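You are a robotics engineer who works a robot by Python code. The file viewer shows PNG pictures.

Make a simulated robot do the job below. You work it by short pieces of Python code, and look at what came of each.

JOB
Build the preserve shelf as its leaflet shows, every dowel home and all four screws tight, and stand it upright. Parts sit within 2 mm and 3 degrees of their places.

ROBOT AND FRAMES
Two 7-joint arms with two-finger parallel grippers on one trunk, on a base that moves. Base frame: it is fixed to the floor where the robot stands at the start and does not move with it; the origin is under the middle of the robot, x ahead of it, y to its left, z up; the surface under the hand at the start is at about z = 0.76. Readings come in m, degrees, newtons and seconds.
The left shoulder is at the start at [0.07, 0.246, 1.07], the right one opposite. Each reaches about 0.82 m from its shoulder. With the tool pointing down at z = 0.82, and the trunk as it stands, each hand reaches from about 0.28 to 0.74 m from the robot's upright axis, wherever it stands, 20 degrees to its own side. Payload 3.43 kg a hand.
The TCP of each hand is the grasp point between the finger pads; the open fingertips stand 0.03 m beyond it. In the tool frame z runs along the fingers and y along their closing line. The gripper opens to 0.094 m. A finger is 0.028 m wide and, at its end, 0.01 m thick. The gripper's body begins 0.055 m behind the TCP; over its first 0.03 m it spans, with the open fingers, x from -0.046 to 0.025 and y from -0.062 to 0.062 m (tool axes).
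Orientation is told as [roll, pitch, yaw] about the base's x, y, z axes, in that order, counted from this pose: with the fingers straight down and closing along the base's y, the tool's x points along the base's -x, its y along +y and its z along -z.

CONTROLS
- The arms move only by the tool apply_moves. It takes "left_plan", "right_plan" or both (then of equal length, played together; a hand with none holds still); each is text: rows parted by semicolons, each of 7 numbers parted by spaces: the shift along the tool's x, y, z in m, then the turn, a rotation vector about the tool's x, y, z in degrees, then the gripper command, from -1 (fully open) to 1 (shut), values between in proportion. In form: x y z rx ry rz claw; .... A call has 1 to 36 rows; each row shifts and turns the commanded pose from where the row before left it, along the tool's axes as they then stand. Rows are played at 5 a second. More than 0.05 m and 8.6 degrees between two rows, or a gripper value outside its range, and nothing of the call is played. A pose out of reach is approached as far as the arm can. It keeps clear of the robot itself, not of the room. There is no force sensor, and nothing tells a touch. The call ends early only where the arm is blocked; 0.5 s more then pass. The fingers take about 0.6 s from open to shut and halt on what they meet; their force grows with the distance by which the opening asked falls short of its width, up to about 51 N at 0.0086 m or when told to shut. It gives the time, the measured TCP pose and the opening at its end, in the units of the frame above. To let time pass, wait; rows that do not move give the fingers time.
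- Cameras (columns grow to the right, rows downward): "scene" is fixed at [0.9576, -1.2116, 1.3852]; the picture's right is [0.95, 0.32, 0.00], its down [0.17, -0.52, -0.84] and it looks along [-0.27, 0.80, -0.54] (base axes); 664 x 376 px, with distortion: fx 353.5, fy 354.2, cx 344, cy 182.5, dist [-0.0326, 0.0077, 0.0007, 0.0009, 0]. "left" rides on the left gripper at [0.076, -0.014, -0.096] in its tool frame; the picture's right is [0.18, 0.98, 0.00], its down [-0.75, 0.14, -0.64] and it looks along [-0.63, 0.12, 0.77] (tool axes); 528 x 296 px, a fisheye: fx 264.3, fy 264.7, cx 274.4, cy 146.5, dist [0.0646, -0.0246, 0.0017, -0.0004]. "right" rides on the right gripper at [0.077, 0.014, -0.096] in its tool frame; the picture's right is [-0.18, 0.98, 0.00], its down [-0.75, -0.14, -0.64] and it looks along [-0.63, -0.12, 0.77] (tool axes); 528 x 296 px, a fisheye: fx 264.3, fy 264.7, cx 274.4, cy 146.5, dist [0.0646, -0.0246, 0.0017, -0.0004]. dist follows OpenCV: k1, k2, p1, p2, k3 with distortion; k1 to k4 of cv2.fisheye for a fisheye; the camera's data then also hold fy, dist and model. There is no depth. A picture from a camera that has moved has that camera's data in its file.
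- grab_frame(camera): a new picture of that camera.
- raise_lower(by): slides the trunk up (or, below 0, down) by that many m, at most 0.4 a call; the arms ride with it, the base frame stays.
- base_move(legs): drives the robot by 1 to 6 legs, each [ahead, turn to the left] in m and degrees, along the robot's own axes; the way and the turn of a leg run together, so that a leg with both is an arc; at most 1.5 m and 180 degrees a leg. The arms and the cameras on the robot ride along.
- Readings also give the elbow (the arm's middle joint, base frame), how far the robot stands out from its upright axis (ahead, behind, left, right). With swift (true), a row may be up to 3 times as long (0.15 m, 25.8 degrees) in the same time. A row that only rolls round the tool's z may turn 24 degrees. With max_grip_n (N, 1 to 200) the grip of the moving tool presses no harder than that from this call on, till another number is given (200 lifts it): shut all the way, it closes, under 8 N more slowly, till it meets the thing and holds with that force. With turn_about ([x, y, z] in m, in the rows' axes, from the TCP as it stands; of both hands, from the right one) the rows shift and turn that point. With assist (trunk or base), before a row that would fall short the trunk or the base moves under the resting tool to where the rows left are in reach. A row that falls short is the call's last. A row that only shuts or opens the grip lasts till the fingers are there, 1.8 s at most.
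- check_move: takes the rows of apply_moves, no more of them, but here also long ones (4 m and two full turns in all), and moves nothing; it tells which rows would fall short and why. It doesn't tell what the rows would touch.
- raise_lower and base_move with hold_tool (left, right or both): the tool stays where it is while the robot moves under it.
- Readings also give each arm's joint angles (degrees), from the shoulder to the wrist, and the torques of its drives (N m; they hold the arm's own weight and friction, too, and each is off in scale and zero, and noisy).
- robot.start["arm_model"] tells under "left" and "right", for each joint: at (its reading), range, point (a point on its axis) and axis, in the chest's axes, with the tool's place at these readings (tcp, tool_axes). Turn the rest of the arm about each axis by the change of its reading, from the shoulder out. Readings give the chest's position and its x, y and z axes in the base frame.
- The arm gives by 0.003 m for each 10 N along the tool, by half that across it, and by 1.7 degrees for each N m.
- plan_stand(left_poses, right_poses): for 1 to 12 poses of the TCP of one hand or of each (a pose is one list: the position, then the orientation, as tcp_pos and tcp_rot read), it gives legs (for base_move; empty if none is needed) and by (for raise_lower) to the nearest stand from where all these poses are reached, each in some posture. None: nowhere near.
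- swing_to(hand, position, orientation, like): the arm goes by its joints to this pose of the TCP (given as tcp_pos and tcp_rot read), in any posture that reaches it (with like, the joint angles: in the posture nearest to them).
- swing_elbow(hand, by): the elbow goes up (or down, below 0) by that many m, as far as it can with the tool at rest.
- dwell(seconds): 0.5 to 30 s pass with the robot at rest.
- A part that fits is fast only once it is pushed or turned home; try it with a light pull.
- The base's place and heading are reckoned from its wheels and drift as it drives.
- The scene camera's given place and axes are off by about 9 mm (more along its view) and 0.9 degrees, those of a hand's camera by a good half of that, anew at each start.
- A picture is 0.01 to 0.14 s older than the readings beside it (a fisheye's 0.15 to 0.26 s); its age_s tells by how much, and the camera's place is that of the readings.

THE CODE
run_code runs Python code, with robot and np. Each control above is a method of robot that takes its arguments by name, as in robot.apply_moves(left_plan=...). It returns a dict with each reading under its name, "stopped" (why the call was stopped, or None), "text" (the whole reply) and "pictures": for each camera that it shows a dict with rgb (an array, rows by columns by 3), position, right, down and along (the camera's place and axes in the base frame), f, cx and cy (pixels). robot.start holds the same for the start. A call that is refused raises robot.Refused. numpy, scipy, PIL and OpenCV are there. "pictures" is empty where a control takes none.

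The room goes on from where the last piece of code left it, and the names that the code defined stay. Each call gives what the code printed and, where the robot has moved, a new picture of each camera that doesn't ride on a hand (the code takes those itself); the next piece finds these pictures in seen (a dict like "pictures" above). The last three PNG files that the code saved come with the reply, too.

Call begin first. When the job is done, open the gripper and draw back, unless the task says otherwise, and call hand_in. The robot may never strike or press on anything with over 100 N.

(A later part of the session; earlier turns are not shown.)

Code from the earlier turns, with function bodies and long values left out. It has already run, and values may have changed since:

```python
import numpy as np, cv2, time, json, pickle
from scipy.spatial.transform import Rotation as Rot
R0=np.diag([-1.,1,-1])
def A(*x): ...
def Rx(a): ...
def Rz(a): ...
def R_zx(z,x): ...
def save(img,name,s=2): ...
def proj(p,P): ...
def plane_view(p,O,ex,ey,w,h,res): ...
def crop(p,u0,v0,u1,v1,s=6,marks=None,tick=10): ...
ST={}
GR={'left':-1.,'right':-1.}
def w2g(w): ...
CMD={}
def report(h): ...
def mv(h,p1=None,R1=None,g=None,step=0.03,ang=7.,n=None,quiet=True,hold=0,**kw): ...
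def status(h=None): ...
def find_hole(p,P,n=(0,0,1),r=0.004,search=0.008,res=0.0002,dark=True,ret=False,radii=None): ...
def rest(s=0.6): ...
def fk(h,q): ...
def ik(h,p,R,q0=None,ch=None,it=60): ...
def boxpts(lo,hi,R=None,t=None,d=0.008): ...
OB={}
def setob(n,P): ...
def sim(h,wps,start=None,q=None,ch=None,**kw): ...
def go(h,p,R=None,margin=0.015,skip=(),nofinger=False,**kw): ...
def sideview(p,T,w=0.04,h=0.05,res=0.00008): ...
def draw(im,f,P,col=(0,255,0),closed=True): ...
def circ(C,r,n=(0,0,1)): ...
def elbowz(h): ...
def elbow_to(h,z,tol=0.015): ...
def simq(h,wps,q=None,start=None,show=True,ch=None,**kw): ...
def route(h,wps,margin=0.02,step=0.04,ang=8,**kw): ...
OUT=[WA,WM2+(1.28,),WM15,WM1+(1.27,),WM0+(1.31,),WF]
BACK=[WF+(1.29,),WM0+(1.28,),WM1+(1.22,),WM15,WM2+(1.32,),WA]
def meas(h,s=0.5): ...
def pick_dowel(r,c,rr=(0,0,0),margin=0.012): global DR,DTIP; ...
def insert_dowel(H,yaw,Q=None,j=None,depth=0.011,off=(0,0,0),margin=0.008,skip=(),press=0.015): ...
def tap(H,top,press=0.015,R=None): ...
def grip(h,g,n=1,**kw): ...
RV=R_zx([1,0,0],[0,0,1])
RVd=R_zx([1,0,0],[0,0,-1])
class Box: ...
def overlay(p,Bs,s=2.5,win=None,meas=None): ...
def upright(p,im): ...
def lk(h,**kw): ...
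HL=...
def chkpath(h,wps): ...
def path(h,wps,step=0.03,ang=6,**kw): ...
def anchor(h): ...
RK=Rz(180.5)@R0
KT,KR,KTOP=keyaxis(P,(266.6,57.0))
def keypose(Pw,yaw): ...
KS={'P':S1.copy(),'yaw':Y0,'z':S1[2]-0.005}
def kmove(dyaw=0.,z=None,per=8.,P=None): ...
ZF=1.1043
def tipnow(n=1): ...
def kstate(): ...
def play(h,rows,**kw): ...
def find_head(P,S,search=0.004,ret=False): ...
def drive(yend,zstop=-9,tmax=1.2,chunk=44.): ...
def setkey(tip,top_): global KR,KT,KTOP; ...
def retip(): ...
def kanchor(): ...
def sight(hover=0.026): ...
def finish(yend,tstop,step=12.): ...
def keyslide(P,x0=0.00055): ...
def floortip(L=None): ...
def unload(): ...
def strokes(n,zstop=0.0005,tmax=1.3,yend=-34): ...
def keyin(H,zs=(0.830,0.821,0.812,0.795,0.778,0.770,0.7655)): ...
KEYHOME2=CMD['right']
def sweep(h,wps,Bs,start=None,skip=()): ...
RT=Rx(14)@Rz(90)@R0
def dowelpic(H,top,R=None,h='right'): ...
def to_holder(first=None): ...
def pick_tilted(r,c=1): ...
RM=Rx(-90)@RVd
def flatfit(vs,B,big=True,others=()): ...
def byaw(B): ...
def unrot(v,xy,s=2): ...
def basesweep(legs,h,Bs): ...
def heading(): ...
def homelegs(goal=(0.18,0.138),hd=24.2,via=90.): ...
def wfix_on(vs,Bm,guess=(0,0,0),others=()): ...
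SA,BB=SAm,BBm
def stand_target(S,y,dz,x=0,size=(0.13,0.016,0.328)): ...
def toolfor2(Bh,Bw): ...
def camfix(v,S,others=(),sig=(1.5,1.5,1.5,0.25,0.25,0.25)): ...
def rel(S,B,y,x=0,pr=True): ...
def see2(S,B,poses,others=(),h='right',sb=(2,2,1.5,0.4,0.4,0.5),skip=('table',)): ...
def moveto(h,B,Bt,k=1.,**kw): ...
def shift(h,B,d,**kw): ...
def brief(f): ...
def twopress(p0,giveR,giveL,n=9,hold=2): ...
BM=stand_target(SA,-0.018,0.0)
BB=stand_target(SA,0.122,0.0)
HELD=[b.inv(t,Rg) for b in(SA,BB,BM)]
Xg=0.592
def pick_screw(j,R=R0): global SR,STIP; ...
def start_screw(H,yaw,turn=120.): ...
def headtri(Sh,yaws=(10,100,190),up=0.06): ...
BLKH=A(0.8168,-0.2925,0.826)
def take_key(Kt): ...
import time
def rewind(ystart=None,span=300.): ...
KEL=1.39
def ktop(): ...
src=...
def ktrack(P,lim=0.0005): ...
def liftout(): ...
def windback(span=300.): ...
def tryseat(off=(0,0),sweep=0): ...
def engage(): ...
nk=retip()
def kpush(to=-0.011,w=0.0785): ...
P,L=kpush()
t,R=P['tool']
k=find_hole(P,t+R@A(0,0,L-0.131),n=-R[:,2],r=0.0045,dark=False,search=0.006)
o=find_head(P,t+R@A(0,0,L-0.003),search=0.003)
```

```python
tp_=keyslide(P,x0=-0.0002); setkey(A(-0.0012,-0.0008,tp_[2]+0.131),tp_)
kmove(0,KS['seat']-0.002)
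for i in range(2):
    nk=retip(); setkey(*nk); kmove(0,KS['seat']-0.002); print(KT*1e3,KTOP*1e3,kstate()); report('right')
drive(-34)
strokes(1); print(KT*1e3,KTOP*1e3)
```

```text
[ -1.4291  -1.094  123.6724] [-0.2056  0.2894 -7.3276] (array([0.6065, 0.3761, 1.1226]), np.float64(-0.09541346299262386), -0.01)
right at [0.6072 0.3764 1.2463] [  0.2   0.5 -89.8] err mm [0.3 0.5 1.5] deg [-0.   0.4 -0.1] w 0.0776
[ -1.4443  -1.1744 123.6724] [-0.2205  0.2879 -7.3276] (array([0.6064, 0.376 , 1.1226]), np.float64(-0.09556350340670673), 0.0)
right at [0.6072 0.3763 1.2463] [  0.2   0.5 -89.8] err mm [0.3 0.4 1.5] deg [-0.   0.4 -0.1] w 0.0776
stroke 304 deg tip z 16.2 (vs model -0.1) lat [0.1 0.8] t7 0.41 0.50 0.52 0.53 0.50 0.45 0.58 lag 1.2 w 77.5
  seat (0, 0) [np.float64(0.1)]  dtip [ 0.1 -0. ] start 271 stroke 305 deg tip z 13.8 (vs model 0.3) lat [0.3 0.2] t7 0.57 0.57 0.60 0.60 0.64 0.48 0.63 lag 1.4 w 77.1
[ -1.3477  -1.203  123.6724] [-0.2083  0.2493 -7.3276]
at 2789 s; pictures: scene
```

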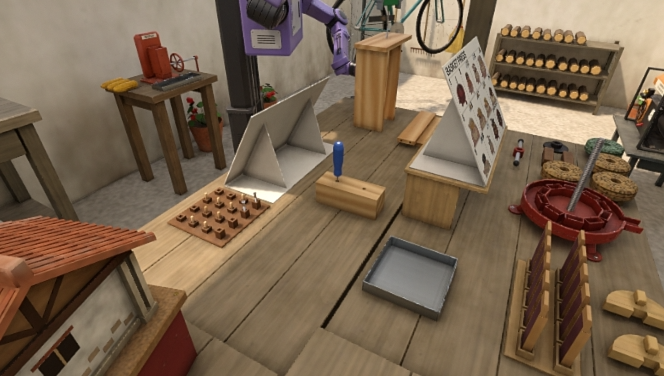

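```python
t00=time.time(); strokes(4); print(KT*1e3,KTOP*1e3,time.time()-t00)
save(crop(KS['pic'],230,20,310,120,7),'a.png',1)
```

```text
seat (0, 0) [np.float64(0.6)]  dtip [0.1 0. ] start 271 stroke 305 deg tip z 11.1 (vs model -0.3) lat [0.6 0.1] t7 0.64 0.66 0.61 0.70 0.62 0.68 0.70 lag 1.3 w 77.0
  seat (0, 0) [np.float64(0.4)]  dtip [0.3 0. ] start 271 stroke 305 deg tip z 8.6 (vs model -0.0) lat [-0.2  0.4] t7 0.72 0.71 0.75 0.70 0.78 0.61 0.79 lag 1.6 w 77.0
  seat (0, 0) [np.float64(0.7)]  dtip [0.3 0. ] start 271 stroke 305 deg tip z 6.3 (vs model 0.6) lat [ 0.2 -0.6] t7 0.82 0.78 0.84 0.83 0.86 0.85 0.87 lag 1.8 w 77.0
  seat (0, 0) [np.float64(-0.2)]  dtip [0.2 0. ] start 272 stroke 306 deg tip z 3.9 (vs model 0.1) lat [-0.3 -0.2] t7 0.75 0.86 0.89 0.88 0.90 0.99 0.94 lag 1.9 w 77.0
[ -0.4894  -1.1408 123.6724] [-0.178   0.2395 -7.3276] 539.3814823627472
at 2938 s; pictures: scene, a.png
```

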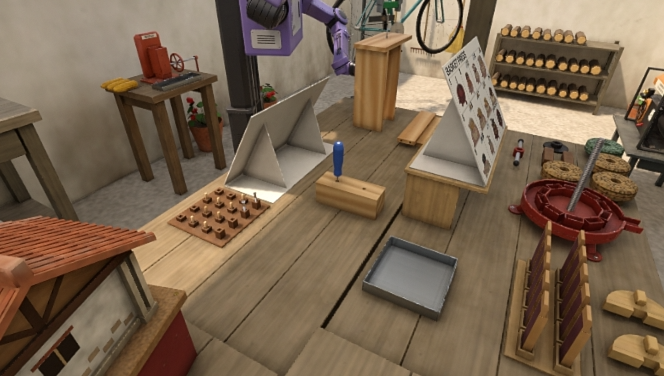

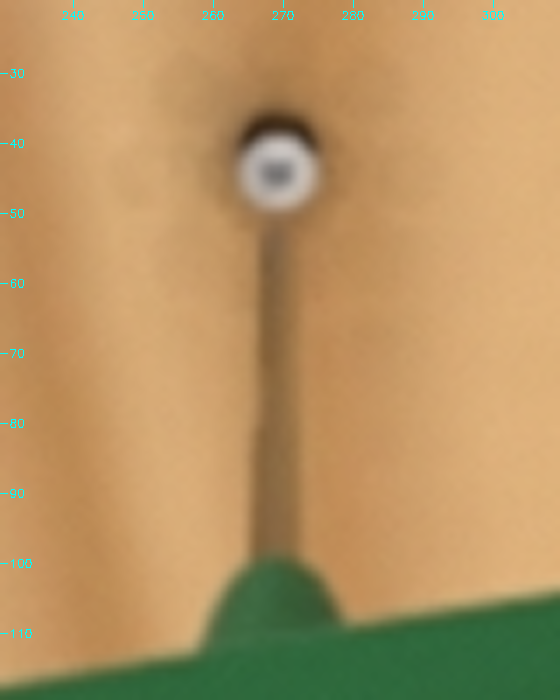

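```python
strokes(2,zstop=-0.002); print(KT*1e3, KTOP*1e3)
save(crop(KS['pic'],230,20,310,120,7),'a.png',1)
```

```text
seat (0, 0) [np.float64(0.3)]  dtip [0.1 0. ] start 272 stroke 306 deg tip z 1.5 (vs model 0.4) lat [-0.8 -0.1] t7 0.99 0.91 0.95 0.96 1.01 1.00 1.01 lag 2.2 w 77.0
  seat (0, 0) [np.float64(0.1)]  dtip [-0.1 -0. ] start 272 stroke 306 deg tip z -0.9 (vs model 0.3) lat [-0.2 -0.9] t7 1.01 1.02 1.08 1.02 1.07 0.91 1.08 lag 2.0 w 77.0
[ -0.469   -1.1549 123.6724] [-0.137   0.2577 -7.3276]
at 3012 s; pictures: scene, a.png
```

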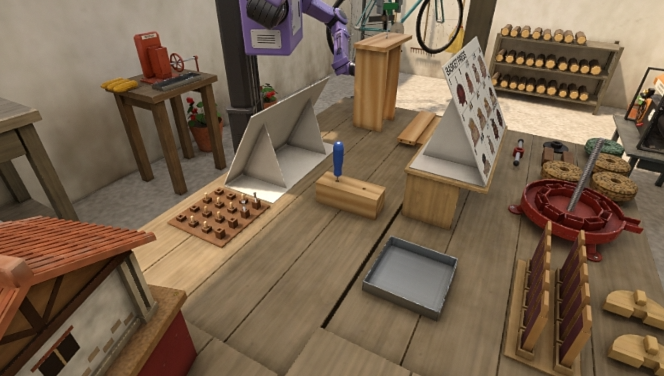

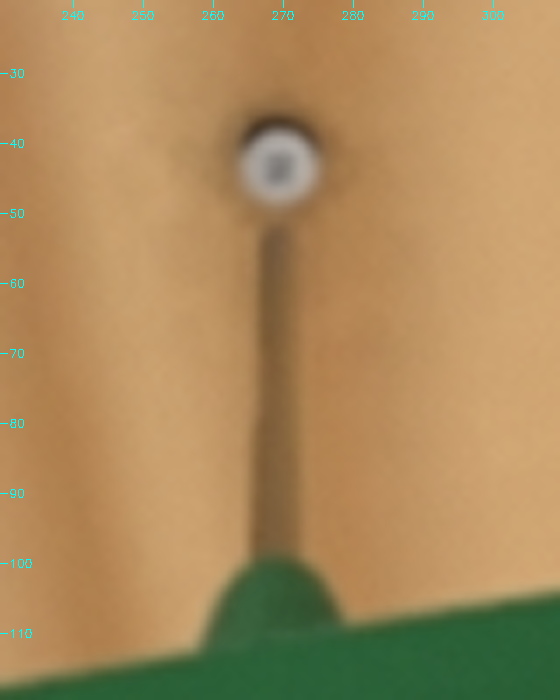

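```python
rewind(); engage(); print(KS['yaw']); finish(150,1.5,step=20); finish(-34,1.9,step=12)
```

```text
seat (0, 0) [np.float64(-1.3)]272.264
252:1.17/1.9/-1.2 232:1.00/1.8/-1.3 212:1.08/2.1/-1.4 192:1.07/1.9/-1.5 172:1.16/1.8/-1.3 152:1.12/1.9/-1.6 150:1.16/2.3/-1.5
tip z -1.4 model -1.9 w 77.0
138:1.16/2.1/-1.5 126:1.11/2.1/-1.5 114:1.13/2.3/-1.5 102:1.11/2.0/-1.5 90:1.17/2.2/-1.6 78:1.22/2.1/-1.6 66:0.91/2.2/-1.5 54:1.13/2.3/-1.6 42:1.11/1.8/-1.5 30:1.20/2.2/-1.4 18:1.11/2.3/-1.5 6:1.14/2.1/-1.5 -6:1.08/2.5/-1.5 -18:1.17/2.1/-1.6 -30:1.19/2.4/-1.7 -34:1.04/2.6/-1.4
tip z -3.9 model -3.4 w 77.0
at 3061 s; pictures: scene
```

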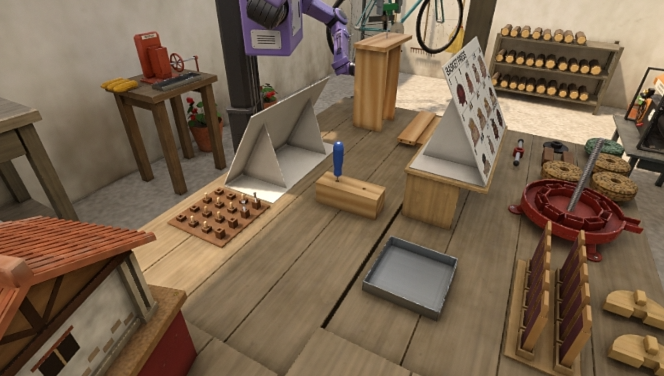

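```python
rewind(); engage(); print(KS['yaw']); save(crop(KS['pic'],230,20,310,120,7),'a.png',1); t7=finish(-34,1.9,step=12); print(t7,KS['yaw'])
```

```text
seat (0, 0) [np.float64(0.4)]272.363
260:1.09/2.3/-1.2 248:1.07/2.1/-1.4 236:1.19/2.2/-1.4 224:1.24/2.2/-1.5 212:1.08/2.3/-1.4 200:1.22/2.3/-1.5 188:1.23/2.2/-1.4 176:1.13/2.4/-1.4 164:1.21/2.5/-1.6 152:1.25/2.2/-1.8 140:1.28/2.3/-1.5 128:1.25/2.2/-1.5 116:1.84/3.4/-2.5 104:2.26/4.4/-3.0
tip z -4.4 model -4.8 w 77.0
2.26 104.363
at 3100 s; pictures: scene, a.png
```

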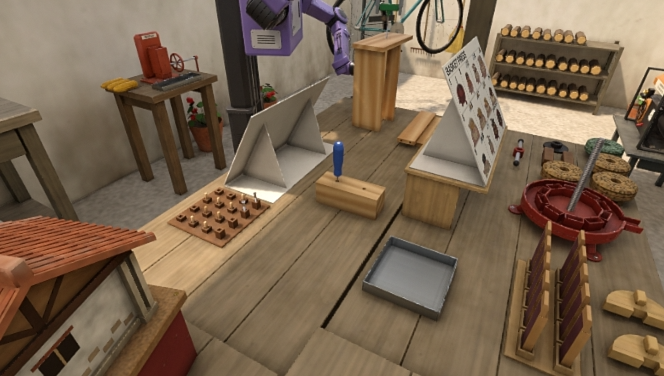

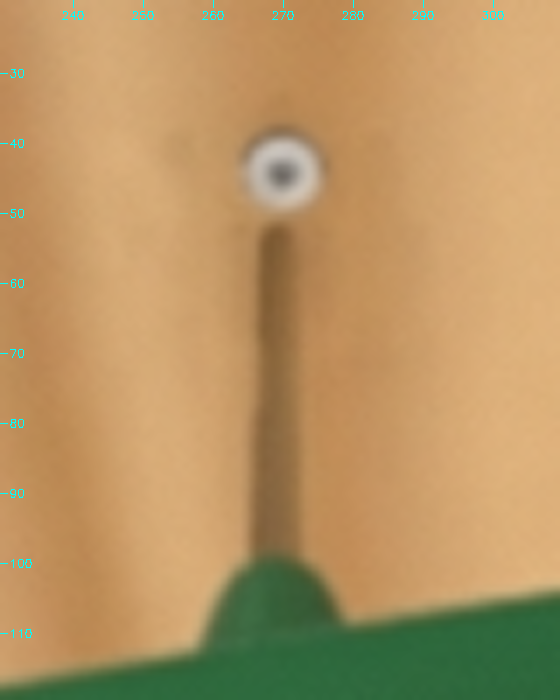

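```python
t7=finish(84,2.62,step=5); print(t7)
b=unload(); print('back',b,kstate()); liftout(); kmove(0,ZF+0.03); P=lk('right',free=False); ktrack(P); print(KT*1e3,KTOP*1e3)
save(crop(P,230,20,310,120,7),'a.png',1); report('left')
```

```text
99:2.73/5.2/-3.5
tip z -3.9 model -4.9 w 77.0
2.73
back 10.850999999999999 (array([0.6053, 0.3757, 1.1004]), np.float64(-0.055908059752435534), -0.1)
[ -0.5688  -1.1338 123.6724] [-0.1365  0.2731 -7.3276]
left at [0.5911 0.3746 0.9641] [112.6  89.6 -67.4] err mm [-0.9 -1.4  2.1] deg [-0.4 -0.2 -0. ] w 0.0201
at 3110 s; pictures: scene, a.png
```

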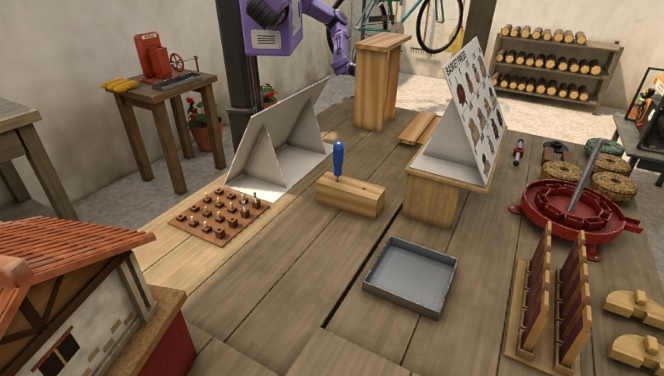

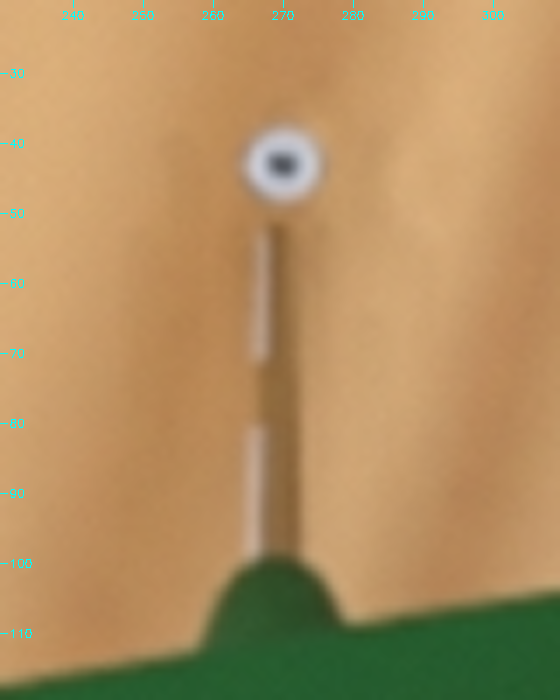

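```python
def return_key():
    global KEYHOME2
    go('right',(CMD['right'][0][0],CMD['right'][0][1],1.31),(0,0,90))
    route('right',[((0.67,0.17,1.31),(0,0,60)),((0.72,0.03,1.24),(0,0,45),1.35),((0.78,-0.10,1.14),(0,0,45)),((0.79,-0.26,1.12),(0,0,90)),((0.80,-0.294,1.10),RK)])
    go('right',*keypose(BLKH+[0,0,0.03],180.5)); anchor('right'); Q=[]
    for z in(0.032,0.024):
        go('right',*keypose(BLKH+[0,0,z],180.5)); P=lk('right',free=False); o=find_hole(P,BLKH,r=0.005,search=0.006); Q.append(o['P']+0.7*(CMD['right'][0]-P['tool'][0])*[1,1,0]); print(np.round((o['P']-BLKH)*1e3,1),np.round((CMD['right'][0]-P['tool'][0])*1e3,1))
    H=np.mean(Q,0); assert np.linalg.norm(H-BLKH)<0.004
    assert keyin(H)
    KEYHOME2=CMD['right']; grip('right',-1,3); mv('right',KEYHOME2[0]+[0,0,0.06],step=0.015); P=lk('right'); k=find_hole(P,A(*H[:2],0.8963),r=0.0045,dark=False,search=0.008); print('key top',k['P'])
    setob('tkey',boxpts([0.805,-0.34,0.87],[0.832,-0.245,0.90])); return k['P'],P
KEYTOP,P=return_key(); save(P['rgb'],'a.png',2)
route('right',[((0.80,-0.294,1.10),RK),((0.79,-0.26,1.10),(0,0,90)),((0.73,-0.3,1.085),(0,0,10),1.27)])
```

```text
[-0.6 -0.3  0. ] [-0.3 -0.1  0.4]
[-0.9 -0.6  0. ] [ 0.   0.  -0.7]
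0.83 [ 0.3 -0.3  0.2] 0.077
0.821 [ 0.6  1.  -0.3] 0.077
0.812 [ 0.   0.2 -0.1] 0.077
0.795 [ 0.5 -0.4  1.1] 0.077
0.778 [0.5 0.5 0.3] 0.077
0.77 [0.4 0.6 0. ] 0.077
0.7655 [ 1.1 -0.2 -0.3] 0.077
key top [ 0.8139 -0.2927  0.8963]
at 3150 s; pictures: scene, a.png
```

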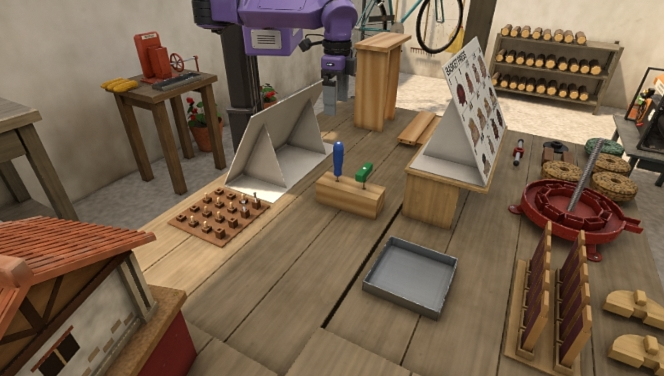

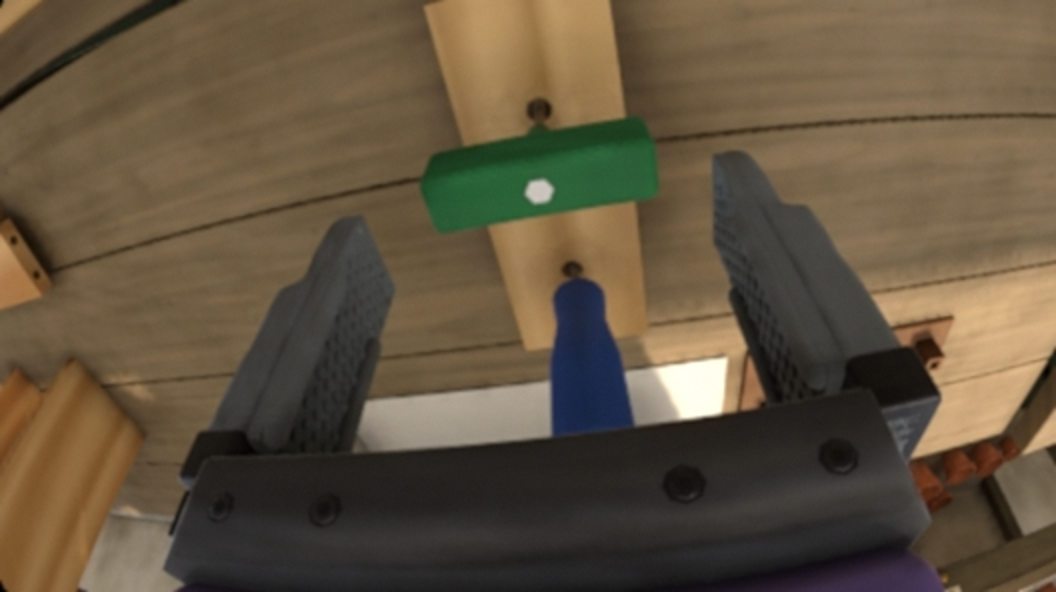

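```python
OB.pop('asm',None); anchor('left')
setob('sideB',boxpts([0.762,0.14,0.76],[0.892,0.48,0.792]))
FB=[((Xg,0.376,1.015),RV),((0.60,0.376,1.045),Rx(-135)@RVd),((0.605,0.37,1.04),Rx(-90)@RVd),((0.61,0.365,1.01),Rx(-45)@RVd),((0.613,0.365,0.98),RVd),((0.613,0.365,0.912),RVd)]
print(simq('left',FB,show=False)); sweep('left',FB,HELD,skip=('table',)); t_=chkpath('left',FB); print(t_); assert t_.startswith('every')
path('left',FB[:1],step=0.01); path('left',FB[1:],step=0.015,ang=4); report('left'); anchor('left')
for z in(0.905,0.902,0.900,0.898):
    mv('left',(0.613,0.365,z),step=0.003); t,R=meas('left'); print(z,np.round((t-CMD['left'][0])*1e3,1),np.round(Rot.from_matrix(R@RVd.T).as_rotvec(degrees=True),2),ST['left_joint torques'])
```

```text
((0.05, 'cam/table', 0, 1.0), 0, np.float64(15.698651421267613))
  held: {'sideB': 0.088, 'z': 0.016}
  held: {'sideB': 0.081, 'z': 0.025}
  held: {'sideB': 0.08, 'z': 0.04}
  held: {'sideB': 0.071, 'z': 0.032}
  held: {'sideB': 0.07, 'z': 0.031}
  held: {'sideB': 0.067, 'z': 0.011}
every row is in reach
left at [0.6123 0.3647 0.9112] [-70.5 -89.5  70.6] err mm [-0.7 -0.3 -0.8] deg [-0.5  0.2  0.1] w 0.0201
0.905 [-0.3 -0.3 -1.3] [-0.02  0.13  0.09] [18.17, -0.56, 11.07, 2.26, -2.13, 0.58, -0.52]
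0.902 [-0.  -0.3 -1.6] [0.01 0.13 0.02] [18.29, -0.42, 10.81, 2.58, -2.13, 0.59, -0.49]
0.9 [ 0.   0.4 -0. ] [0.39 0.21 0.11] [17.92, -0.31, 10.06, 2.22, -1.89, 0.77, -0.37]
0.898 [0.6 0.2 1.6] [0.24 0.08 0.19] [13.48, -0.97, 8.16, 1.76, -1.24, 0.41, -0.26]
at 3170 s; pictures: scene
```

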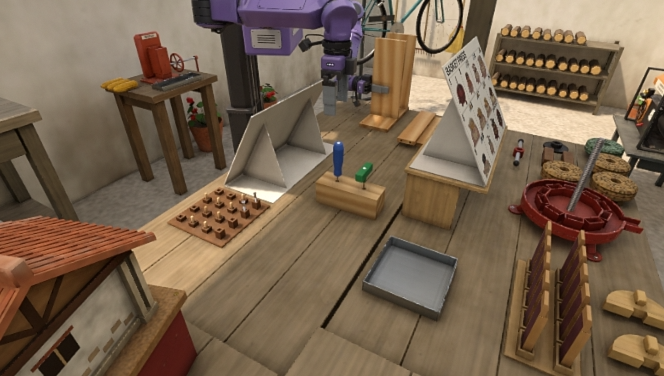

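```python
mv('left',(0.613,0.365,0.8998),step=0.002); grip('left',w2g(0.06),3)
SA=Box(SA.h*2,[0.629,0.383,0.768],np.eye(3),SA.holes)
def setasm(rail=False):
    global BM,BB,RL_
    BM=stand_target(SA,-0.018,0.0); BB=stand_target(SA,0.122,0.0); RL_=stand_target(SA,-0.110,0.0,x=-0.057,size=(0.016,0.07,0.328))
    setob('asm',np.vstack([b.pts() for b in [SA,BB,BM]+([RL_] if rail else [])]))
setasm()
mv('left',(0.50,0.365,0.90),step=0.02); go('left',(0.48,0.52,0.92),RVd)
route('right',OUT[4:]); anchor('right')
im=pick_tilted(3); save(im,'a.png',1)
WB2=((0.63,0.18,1.02),(0,0,70),1.29)
route('right',BACK[1:5]+[WB2]); anchor('right')
go('right',(0.60,0.24,0.93),RT); P=lk('right')
SA=flatfit([P],SA,True,[BB,BM]); SA=Box(SA.h*2,[*SA.c[:2],0.768],SA.R,SA.holes); setasm(); save(upright(P,overlay(P,[SA,BM],2)),'b.png',1)
for H in SA.w(HL)[6:]:
    print(np.round(H,4),sim('right',[(H+[0,0,0.045]-RT@DTIP,RT),(H+[0,0,0.002]-RT@DTIP,RT)],skip=('table',)))
```

```text
dowel 3 1 width 0.006
tip in tool [ 4.5 -0.2 48.7]
Box c=[627.7 382.8 768. ] mm R=[-0.   -0.    0.15] n 87
[0.571  0.2907 0.776 ] ((0.019, 'finger/asm', 1, 1.0), 0.0, array([ 82.,  27.,  61., 104., -97., -56.,  35.]))
[0.5711 0.2547 0.776 ] ((0.02, 'finger/asm', 1, 1.0), 0.0, array([  83.,   34.,   60.,  110., -100.,  -55.,   35.]))
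at 3220 s; pictures: scene, a.png, b.png
```

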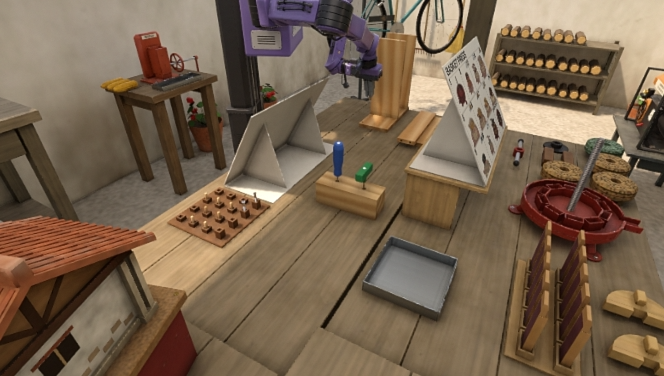

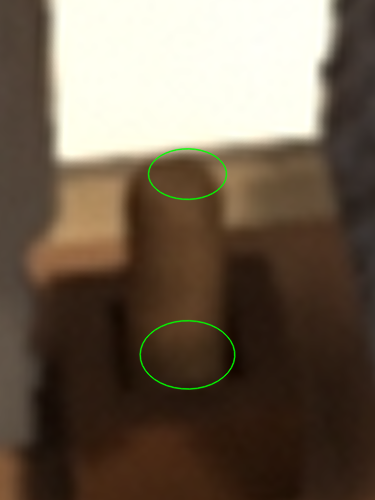

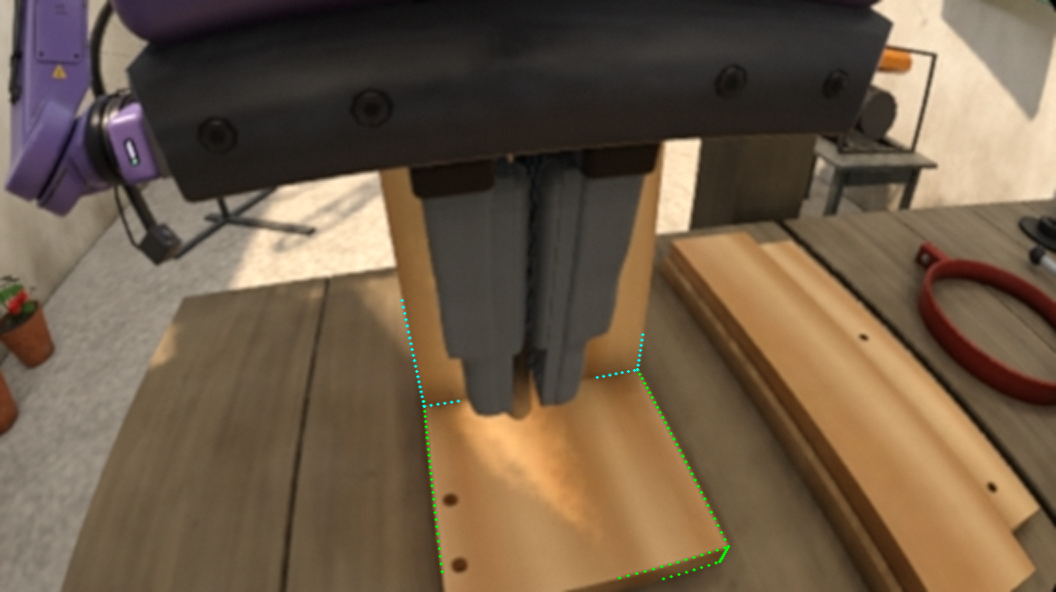

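```python
H=SA.w(HL)[6]
Hk,im=insert_dowel(H,0,skip=('table',),press=0.005)
mv('right',CMD['right'][0]+[0,0,0.01])
R8=Rx(9)@Rz(90)@R0; pt=Hk+[0,0,0.019]-R8@A(0,-0.004,0.030); GRs=GR['right']; GR['right']=1
b=sim('right',[(pt+[0,0,0.02],R8),(pt,R8)],skip=('table',),nofinger=True); GR['right']=GRs; print(b); assert b[0][0]>0.02
tap(Hk,0.022,press=0.018,R=R8); HK1=Hk
save(dowelpic(Hk,0.019),'a.png',1)
```

```text
hole [1.  0.9 0. ] r 3.6 s 0.67 e 0.07
try 0 depth 3.3 lat [-0.5 -0.7]
cmd/actual depth [(11.0, np.float64(5.8)), (13.8, np.float64(8.0)), (15.0, np.float64(8.6)), (16.0, np.float64(10.1))]
((0.032, 'body/asm', 0, 1.0), 0.0, array([ 89.,  22.,  58., 103., -88., -59.,  36.]))
stands out (light, hard press) [np.float64(21.3), np.float64(18.1)]
at 3242 s; pictures: scene, a.png
```

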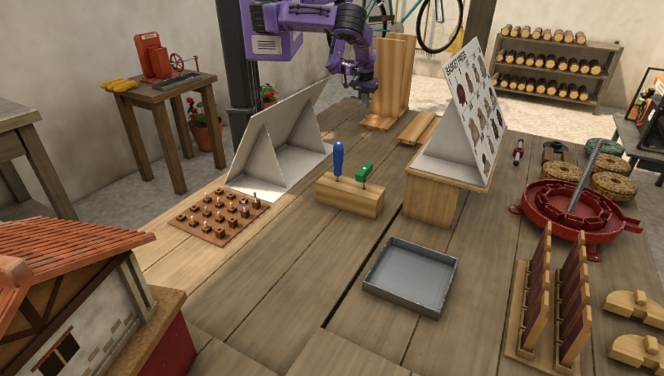

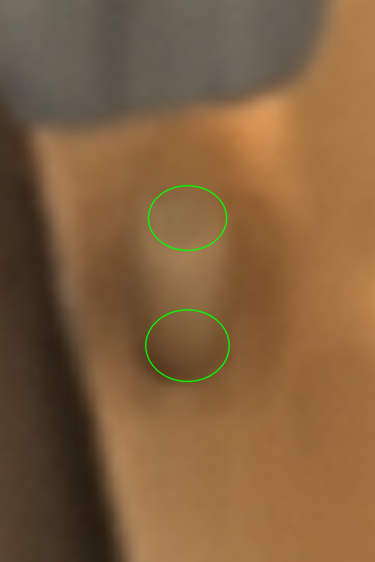

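```python
go('right',(0.59,0.22,0.93),Rz(85)@R0)
to_holder(WB2)
im=pick_dowel(1,2); 
route('right',BACK[:5]+[WB2]); anchor('right')
H=SA.w(HL)[7]+(HK1-SA.w(HL)[6])*0.5
Hk,im2=insert_dowel(H,90,skip=('table',),press=0.005); mv('right',CMD['right'][0]+[0,0,0.01])
tap(Hk,0.022,press=0.018); HK2=Hk
go('right',(0.60,0.18,0.90),Rx(30)@Rz(100)@R0,skip=('table',)); P=lk('right'); P=camfix(P,SA,[BM,BB]); ims=[]
for H in SA.w(HL)[6:]:
    im,f=sideview(P,H+[0,0,0.01],0.03,0.045); draw(im,f,circ(H,0.0035)); draw(im,f,circ(H+[0,0,0.019],0.003)); ims.append(im)
save(np.hstack(ims),'a.png',1); save(upright(P,overlay(P,[SA,BM],2)),'b.png',1); status('right')
```

```text
dowel 1 2 width 0.0061
tip in tool [ 0.7  0.7 49.2]
hole [-0.3  0.   0. ] r 3.7 s 0.66 e 0.04
try 0 depth 4.2 lat [-0.4  0.6]
cmd/actual depth [(11.0, np.float64(6.7)), (13.8, np.float64(8.5)), (15.0, np.float64(8.5)), (16.0, np.float64(8.9))]
stands out (light, hard press) [np.float64(20.7), np.float64(18.4)]
right [0.6004 0.1803 0.8999] [ -5.8 -29.4 101.4] w 0.0002 q [95.4, 60.9, 53.4, 126.8, -101.6, -38.9, 6.1] el [ 0.5881 -0.2106  1.2222]
chest [0.1777 0.1403 1.225 ] base [0.1896, 0.1132, 15.1]
at 3308 s; pictures: scene, a.png, b.png
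```

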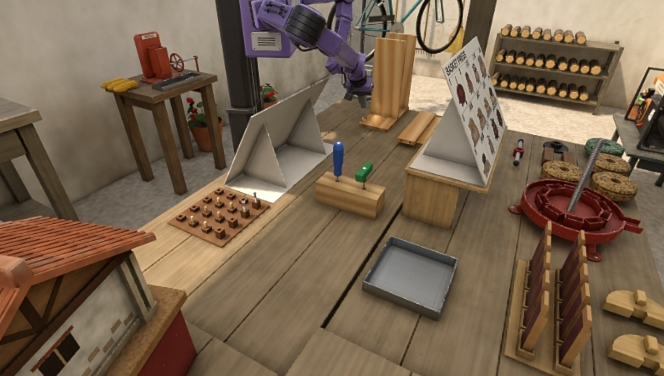

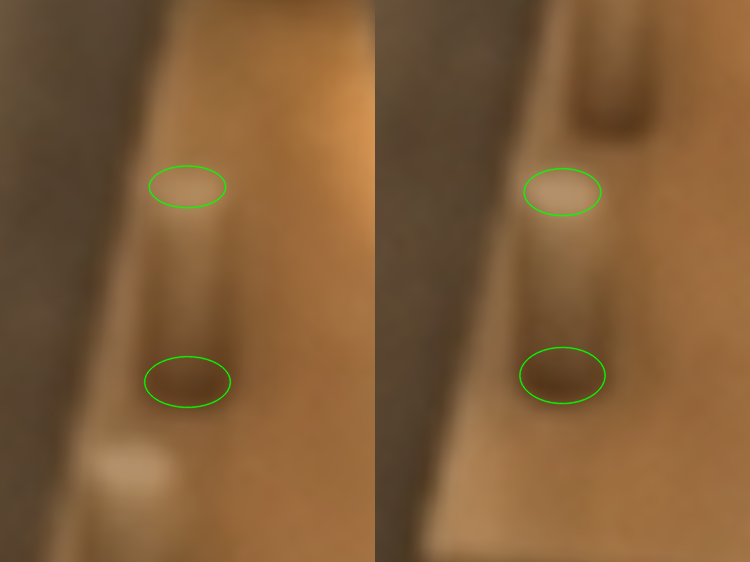

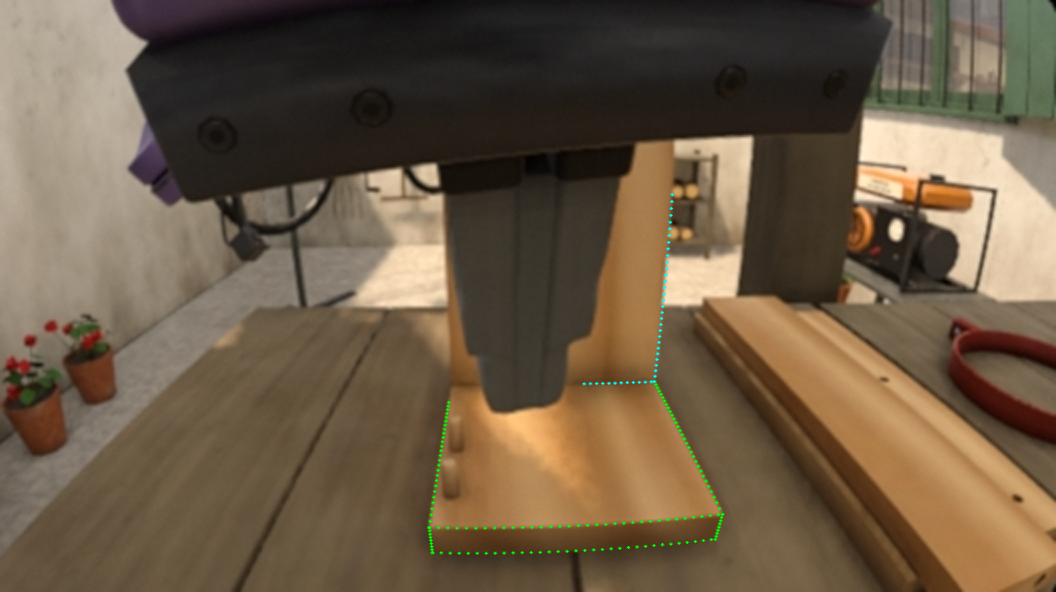

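```python
grip('right',-1,1); vs=[]
for p,R in [((0.76,0.13,0.95),Rx(25)@Rz(85)@R0),((0.78,0.26,0.96),Rx(10)@Rz(80)@R0)]:
    print(sim('right',[(p,R)])); go('right',p,R); vs.append(lk('right'))
SB=Box((0.13,0.30,0.016),(0.827,0.325,0.768),np.eye(3)); RA=Box((0.07,0.328,0.016),(0.802,0.31,0.784),np.eye(3))
RA=flatfit(vs,RA,True,[SB]); SB=flatfit(vs,SB,True,[RA]); RA=flatfit(vs,RA,False,[SB])
save(upright(vs[0],overlay(vs[0],[RA,SB],2)),'a.png',1); save(upright(vs[1],overlay(vs[1],[RA,SB],2)),'b.png',1)
save(plane_view(vs[0],RA.w([0,-0.164,0]),RA.R[:,0],[0,0,-1],0.09,0.03,0.0001),'c.png',1)
```

```text
((0.058, 'fore/leaflet', 0, 0.14), 0.0, array([103.,  61.,  58., 101., -58., -55., -17.]))
((0.068, 'body/asm', 0, 1.0), 0.0, array([102.,  27.,  57.,  76., -49., -67.,   3.]))
Box c=[802.6 306.9 784. ] mm R=[-0.   -0.   -1.56] n 178
Box c=[826.1 323.5 768. ] mm R=[-0.    0.   -0.32] n 187
Box c=[802.6 306.9 784. ] mm R=[-0.   -0.   -1.56] n 178
at 3314 s; pictures: scene, a.png, b.png, c.png
```

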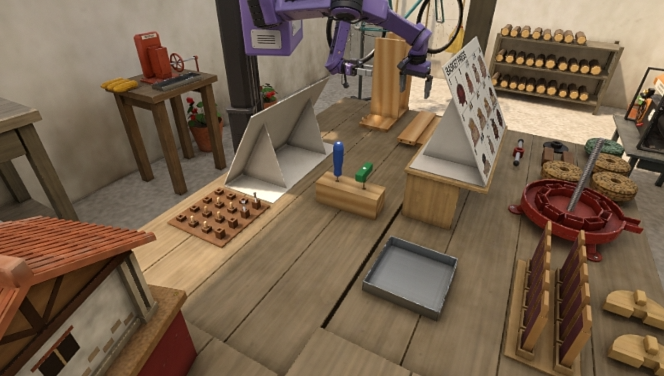

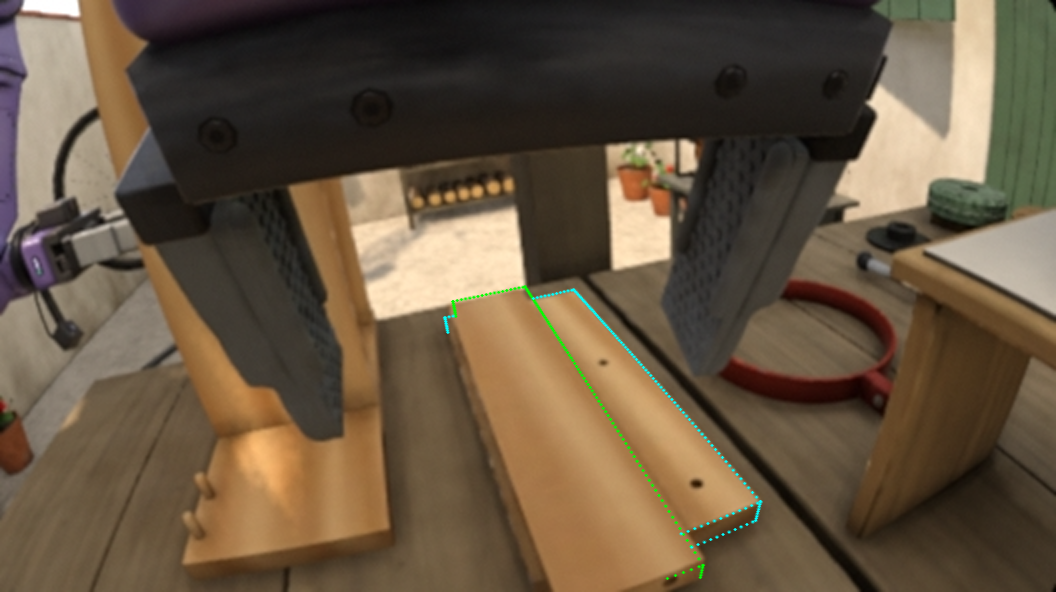

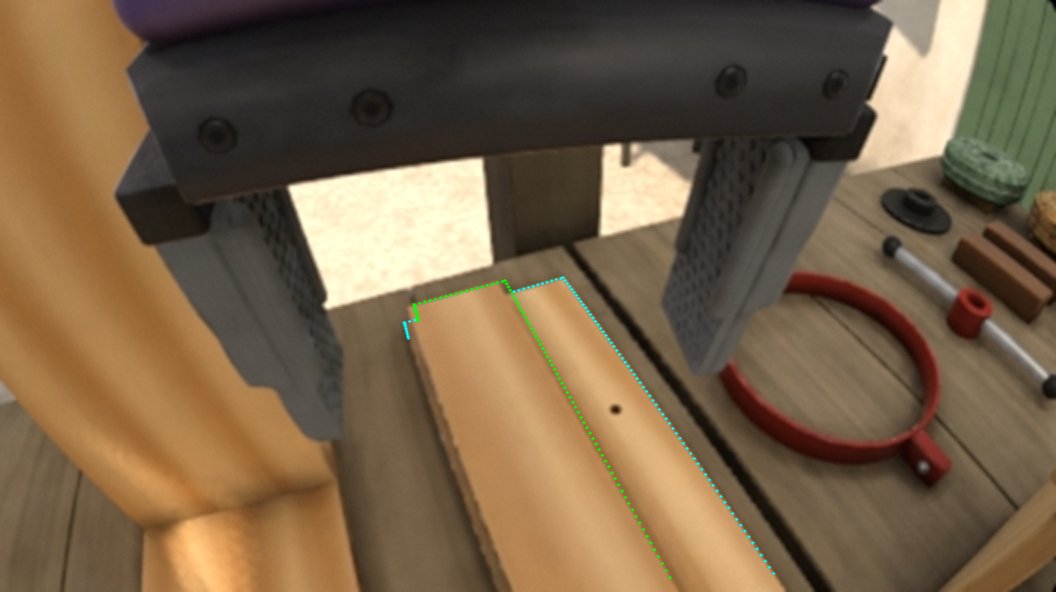

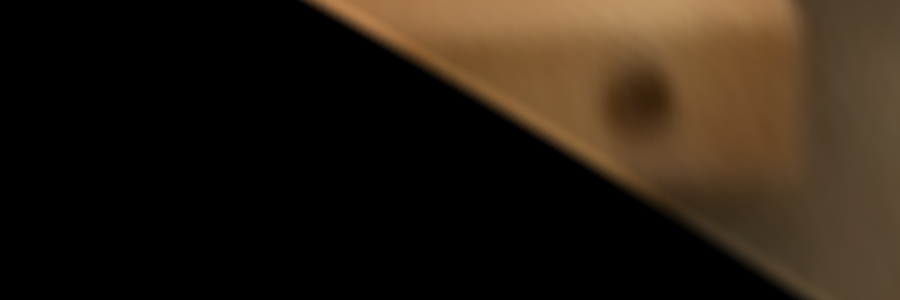

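```python
RA=Box(RA.h*2,RA.c+[0,0.004,0],RA.R); setob('sideB',SB.pts())
Rpk=Rz(90+byaw(RA))@R0; ppk=A(RA.c[0],RA.c[1],0.8083)
print(simq('right',[(ppk+[0,0,0.06],Rpk),(ppk,Rpk)],skip=('sideB','table')))
RAh=RA.inv(ppk,Rpk); print(RAh)
for psi in(0,-20,-35):
  for cam in(1,-1):
    C=A(0.575,0.19,0.985); d=Rz(psi)@A(1,0,0); Rr=R_zx(-d,(0,0,cam)); pr=C+d*0.024
    wp=[(ppk,Rpk),((0.79,0.22,0.90),Rpk),((0.74,0.14,1.02),Rpk),((0.66,0.15,1.02),Rr),(pr,Rr)]
    print(psi,cam,simq('right',wp,show=False,skip=('sideB','table','other')),end=' ')
    q=None;st=None
    for w in wp: b,e,q=sim('right',[w],start=st,q=q,skip=('other',)); st=(A(w[0]),w[1])
    print(q)
  Rl=Rz(psi)@RV; pl=C+[0,0,0.075]+d*0.0
  print('   left',simq('left',[((0.47,0.45,0.94),RM),((0.46,0.34,0.96),Rl),(pl-d*0.07-[0,0,0.03],Rl),(pl,Rl)],show=False,skip=('other',)),np.round(ik('left',pl,Rl,[80,35,50,130,-60,95,85])[0]))
```

```text
[0.803 0.311 0.868] (0.048, 'body/asm', 0, 1.0) 0.0001 [ 83.   1.  58.  33. -44. -79. -13.]  el [0.59 0.08 1.18]
[0.803 0.311 0.808] (0.048, 'body/asm', 0, 0.33) 0.0079 [ 72.  -6.  60.  16. -46. -76. -21.]  el [0.56 0.1  1.13]
((0.048, 'body/asm', 0, 1.0), 0.0079, np.float64(14.000000001778957))
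Box c=[ 0.   0.  24.3] mm R=[180.   0. -90.]
0 1 ((0.023, 'fore/bench', 0, 1.0), 0.132, np.float64(1.0)) [  87.   20.   45.   61.   63. -151.  106.]
0 -1 ((-0.021, 'fore/bench', 0, 0.38), 0.132, np.float64(1.0)) [  87.   20.   45.   61.   63. -151.  -74.]
   left ((0.056, 'finger/asm', 0, 0.08), 0.0001, np.float64(11.066257205313207)) [ 76.   7.  67. 121. -64. 118.  64.]
-20 1 ((0.013, 'fore/bench', 0, 0.59), 0.132, np.float64(1.0)) [ 102.   13.   12.   76.   82. -131.   74.]
-20 -1 ((-0.026, 'fore/bench', 0, 0.43), 0.1388, np.float64(1.0)) [  61.    0.   69.    3.   68. -163.  -55.]
   left ((0.054, 'finger/asm', 0, 0.29), 0.0001, np.float64(9.843146155950564)) [ 84.  18.  62. 126. -56.  85.  87.]
-35 1 ((-0.012, 'elbow/leaflet', 0, 1.0), 0.1344, np.float64(1.0)) [  59.    3.   78.    3.   67. -163.  127.]
-35 -1 ((-0.029, 'fore/bench', 0, 0.46), 0.136, np.float64(1.0)) [  59.    3.   79.    3.   67. -163.  -53.]
   left ((0.05, 'finger/asm', 0, 0.17), 0.0001, np.float64(10.834596525387184)) [ 89.  24.  58. 125. -59.  61. 106.]
at 3314 s; pictures: none, as the robot has not moved
```

```python
t_,R_,pts_,_=fk('right',ST['right_joint angles']); print(np.round(np.linalg.norm(pts_-t_,axis=1),3),np.round(np.linalg.norm(np.diff(pts_,axis=0),axis=1),3))
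Rpk=Rz(byaw(RA))@Rx(8)@Rz(90)@R0; low=min((Rpk@A(s*0.014,0,0.030))[2] for s in(1,-1))
ppk=RA.w([0,-0.01,0])-Rpk@A(0,0,0.024); ppk[2]=0.7778-low; print(ppk)
print(simq('right',[(ppk+[0,0,0.06],Rpk),(ppk,Rpk)],skip=('sideB','table')))
RAh=RA.inv(ppk,Rpk); RAh=Box((0.016,0.07,0.328),RAh.c,RAh.R@np.c_[[0,0,1],[1,0,0],[0,1,0]]); print(RAh, RAh.tf(ppk,Rpk).R)
for psi in(-50,-66):
    Bw=Box(RAh.h*2,(0.63,0.22,1.17),Rz(psi)); pr,Rr=toolfor2(RAh,Bw); print(psi,np.round(pr,3),np.round(Rr[:,2],2),np.round(Rr[:,0],2))
    wp=[(ppk,Rpk),((0.79,0.25,0.90),Rpk),((0.76,0.17,1.03),Rpk,1.28),((0.72,0.18,1.12),Rz(10)@Rx(50)@Rz(90)@R0),(pr,Rr)]
    print(simq('right',wp,skip=('sideB','table','other'))); sweep('right',wp[1:],[RAh],start=wp[0],skip=('sideB','table'))
    Rl=Rz(psi)@RV; pl=Bw.w([0,0,0.085]); d=Rl[:,2]
    print('   left',simq('left',[((0.47,0.50,0.97),RM),((0.47,0.45,1.05),Rz(-30)@RV),((0.50,0.40,1.22),Rl),(pl-d*0.08,Rl),(pl,Rl)],skip=('other',)))
```

```text
[0.596 0.605 0.558 0.463 0.367 0.19  0.135] [0.069 0.087 0.205 0.111 0.227 0.055]
[0.8023 0.2976 0.8095]
[0.802 0.298 0.869] (0.057, 'body/asm', 0, 1.0) 0.0 [ 86.  12.  60.  50. -49. -67. -14.]  el [0.62 0.03 1.2 ]
[0.802 0.298 0.809] (0.05, 'finger/asm', 0, 1.0) 0.0001 [ 77.   7.  61.  36. -49. -64. -21.]  el [0.6  0.05 1.15]
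((0.05, 'finger/asm', 0, 1.0), 0.0001, np.float64(29.512132218197923))
Box c=[-9.7 -0.  27.1] mm R=[ -0.  82. 180.] [[-0.      0.9996  0.0272]
 [ 0.0001 -0.0272  0.9996]
 [ 1.      0.     -0.0001]]
-50 [0.646 0.2   1.157] [-0.64  0.76  0.14] [-0.09  0.11 -0.99]
[0.802 0.298 0.809] (0.05, 'finger/asm', 0, 1.0) 0.0001 [ 77.   6.  61.  36. -49. -64. -21.]  el [0.6  0.05 1.15]
[0.79 0.25 0.9 ] (0.054, 'finger/asm', 0, 0.2) 0.0001 [ 94.  25.  57.  69. -52. -65.  -9.]  el [ 0.63 -0.03  1.24]
[0.76 0.17 1.03] (0.086, 'finger/bench', 0, 0.14) 0.0 [116.  45.  55.  96. -48. -76.  -1.] [106.  48.  68.  96. -53. -84.   4.] el [ 0.61 -0.15  1.28]
[0.72 0.18 1.12] (0.134, 'finger/bench', 0, 0.17) 0.0 [ 97.  70.  84. 108. -35. -61. -34.]  el [ 0.56 -0.25  1.24]
[0.646 0.2   1.157] (0.089, 'elbow/leaflet', 0, 1.0) 0.0 [ 72.  63.  96.  99.  26. -84. -78.]  el [ 0.58 -0.22  1.19]
((0.05, 'finger/asm', 0, 1.0), 0.0001, np.float64(29.488537154073022))
  held: {'bench': 0.083, 'post': 0.089, 'asm': 0.065, 'z': 0.031}
  held: {'bench': 0.095, 'asm': 0.038}
  held: {'asm': 0.014}
  held: {'asm': 0.106}
[0.47 0.5  0.97] (0.055, 'finger/asm', 0, 0.08) 0.0 [107.  40.   5. 131. -94. 111.  23.]  el [0.27 0.65 1.27]
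[0.47 0.45 1.05] (0.051, 'finger/asm', 0, 0.83) 0.0 [ 131.   24.  -10.  136. -109.  102.  138.]  el [0.29 0.59 1.38]
[0.5  0.4  1.22] (0.054, 'finger/asm', 0, 0.12) 0.0 [ 164.   -4.  -10.  138. -117.  112.  171.]  el [0.24 0.42 1.5 ]
[0.579 0.281 1.255] (0.096, 'body/asm', 0, 0.17) 0.034 [165. -22.  12. 131. -87. 114. 171.]  el [0.27 0.33 1.48]
[0.63  0.22  1.255] (0.079, 'fore/asm', 0, 0.75) 0.0438 [129.  28.  57. 119. -70.  29. 171.]  el [0.29 0.59 1.39]
   left ((0.051, 'finger/asm', 0, 0.83), 0.0438, np.float64(1.0))
-66 [0.64  0.197 1.157] [-0.4   0.9   0.14] [-0.06  0.13 -0.99]
[0.802 0.298 0.809] (0.05, 'finger/asm', 0, 1.0) 0.0001 [ 77.   6.  61.  36. -49. -64. -21.]  el [0.6  0.05 1.15]
[0.79 0.25 0.9 ] (0.054, 'finger/asm', 0, 0.2) 0.0001 [ 94.  25.  57.  69. -52. -65.  -9.]  el [ 0.63 -0.03  1.24]
[0.76 0.17 1.03] (0.086, 'finger/bench', 0, 0.14) 0.0 [116.  45.  55.  96. -48. -76.  -1.] [106.  48.  68.  96. -53. -84.   4.] el [ 0.61 -0.15  1.28]
[0.72 0.18 1.12] (0.134, 'finger/bench', 0, 0.17) 0.0 [ 97.  70.  84. 108. -35. -61. -34.]  el [ 0.56 -0.25  1.24]
[0.64  0.197 1.157] (0.092, 'elbow/leaflet', 0, 1.0) 0.0 [ 69.  73.  96. 113.  24. -62. -93.]  el [ 0.55 -0.26  1.2 ]
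((0.05, 'finger/asm', 0, 1.0), 0.0001, np.float64(29.488537154073022))
  held: {'bench': 0.083, 'post': 0.089, 'asm': 0.065, 'z': 0.031}
  held: {'bench': 0.095, 'asm': 0.038}
  held: {'asm': 0.014}
  held: {'asm': 0.108}
[0.47 0.5  0.97] (0.055, 'finger/asm', 0, 0.08) 0.0 [107.  40.   5. 131. -94. 111.  23.]  el [0.27 0.65 1.27]
[0.47 0.45 1.05] (0.051, 'finger/asm', 0, 0.83) 0.0 [ 131.   24.  -10.  136. -109.  102.  138.]  el [0.29 0.59 1.38]
[0.5  0.4  1.22] (0.054, 'finger/asm', 0, 0.12) 0.0 [ 158.    1.   -9.  127. -136.  119.  171.]  el [0.26 0.46 1.49]
[0.597 0.293 1.255] (0.084, 'body/asm', 0, 0.17) 0.029 [ 155.  -22.    3.  115. -113.  128.  171.]  el [0.31 0.35 1.46]
[0.63  0.22  1.255] (0.059, 'fore/asm', 0, 1.0) 0.0506 [153. -22.  15. 112. -96. 113. 171.]  el [0.32 0.35 1.46]
   left ((0.051, 'finger/asm', 0, 0.83), 0.0506, np.float64(1.0))
at 3314 s; pictures: none, as the robot has not moved
```

```python
status('left')
psi=-45; Bw=Box(RAh.h*2,(0.62,0.19,1.14),Rz(psi)); pr,Rr=toolfor2(RAh,Bw)
wpR=[((0.80,0.28,0.86),Rpk),((0.79,0.17,0.95),Rpk),((0.76,0.11,1.06),Rpk,1.27),((0.72,0.11,1.12),Rz(0)@Rx(55)@Rz(90)@R0),((0.68,0.14,1.13),Rr),(pr,Rr)]
print(simq('right',[(ppk,Rpk)]+wpR,skip=('sideB','table','other'))); sweep('right',wpR,[RAh],start=(ppk,Rpk),skip=('sideB','table'))
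Rl=Rz(psi)@RV; pl=Bw.w([0.004,0,0.07]); d=Rl[:,2]
wpL=[((0.48,0.52,0.92),RVd,1.10),((0.47,0.48,0.95),RM,1.11),((0.47,0.36,1.0),Rz(-30)@RV,1.12),(pl-d*0.09+[0,0,-0.05],Rl,1.2),(pl-d*0.09,Rl,1.24)]
print('   left',simq('left',wpL+[(pl,Rl)],skip=('other',)))
```

```text
left [0.4811 0.5204 0.9192] [ 28.5 -89.9 -28.5] w 0.0601 q [96.2, 40.3, 9.9, 119.3, -95.0, 108.7, -62.8] el [0.2717 0.6531 1.2268]
chest [0.1768 0.1395 1.2321] base [0.1896, 0.1132, 15.1]
[0.802 0.298 0.809] (0.05, 'finger/asm', 0, 1.0) 0.0001 [ 77.   6.  61.  36. -49. -64. -21.]  el [0.6  0.05 1.15]
[0.8  0.28 0.86] (0.055, 'finger/asm', 0, 0.33) 0.0 [ 86.  16.  59.  54. -51. -65. -14.]  el [0.62 0.01 1.2 ]
[0.79 0.17 0.95] (0.065, 'finger/bench', 0, 0.67) 0.0 [104.  40.  55.  85. -53. -68.  -9.]  el [ 0.62 -0.12  1.27]
[0.76 0.11 1.06] (0.087, 'finger/bench', 0, 0.17) 0.0 [122.  56.  53. 102. -47. -83.  -3.] [107.  60.  72. 102. -51. -93.   3.] el [ 0.59 -0.2   1.27]
[0.72 0.11 1.12] (0.131, 'elbow/leaflet', 0, 1.0) 0.0 [ 98.  87.  82. 117. -35. -56. -37.]  el [ 0.5  -0.3   1.23]
[0.68 0.14 1.13] (0.092, 'fore/bench', 0, 1.0) 0.0 [  80.   63.   82.   87.   39. -107.  -73.]  el [ 0.58 -0.22  1.2 ]
[0.638 0.172 1.127] (0.103, 'elbow/leaflet', 0, 1.0) 0.0 [ 80.  64.  81.  97.  34. -95. -80.]  el [ 0.58 -0.22  1.2 ]
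((0.05, 'finger/asm', 0, 1.0), 0.0001, np.float64(27.100695869212686))
  held: {'bench': 0.082, 'post': 0.087, 'asm': 0.074, 'z': 0.033}
  held: {'bench': 0.084, 'post': 0.112, 'asm': 0.068, 'z': 0.078}
  held: {'bench': 0.103, 'asm': 0.064}
  held: {'asm': 0.074}
  held: {}
  held: {}
[0.48 0.52 0.92] (0.054, 'finger/asm', 0, 1.0) 0.0 [ 96.  40.  10. 119. -95. 109. -63.] [  -3.   70.  128.  119. -107.   49.  -52.] el [0.04 0.64 1.11]
[0.47 0.48 0.95] (0.055, 'finger/asm', 0, 0.08) 0.0 [ -2.  72. 124. 129. -99.  52.  25.] [ -12.   70.  135.  129. -100.   48.   26.] el [0.03 0.63 1.11]
[0.47 0.36 1.  ] (0.048, 'finger/asm', 0, 1.0) 0.0001 [   3.   71.  125.  136. -115.   22.  143.] [   8.   72.  120.  136. -113.   24.  141.] el [0.06 0.65 1.12]
[0.559 0.251 1.16 ] (0.019, 'body/asm', 0, 0.89) 0.0001 [ 72.  51.  92. 136. -22.  18.  87.] [ 83.  51.  82. 135. -37.  20. 105.] el [0.24 0.66 1.2 ]
[0.559 0.251 1.21 ] (0.035, 'body/asm', 0, 0.33) 0.0 [ 95.  51.  80. 137. -26.  21. 105.] [ 94.  51.  82. 137. -24.  21. 102.] el [0.24 0.67 1.24]
[0.623 0.187 1.21 ] (0.064, 'body/asm', 0, 0.25) 0.0 [ 94.  31.  82. 122. -23.  26. 101.]  el [0.33 0.61 1.25]
   left ((0.019, 'body/asm', 0, 0.89), 0.0001, np.float64(6.7941845738843085))
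at 3314 s; pictures: none, as the robot has not moved
```

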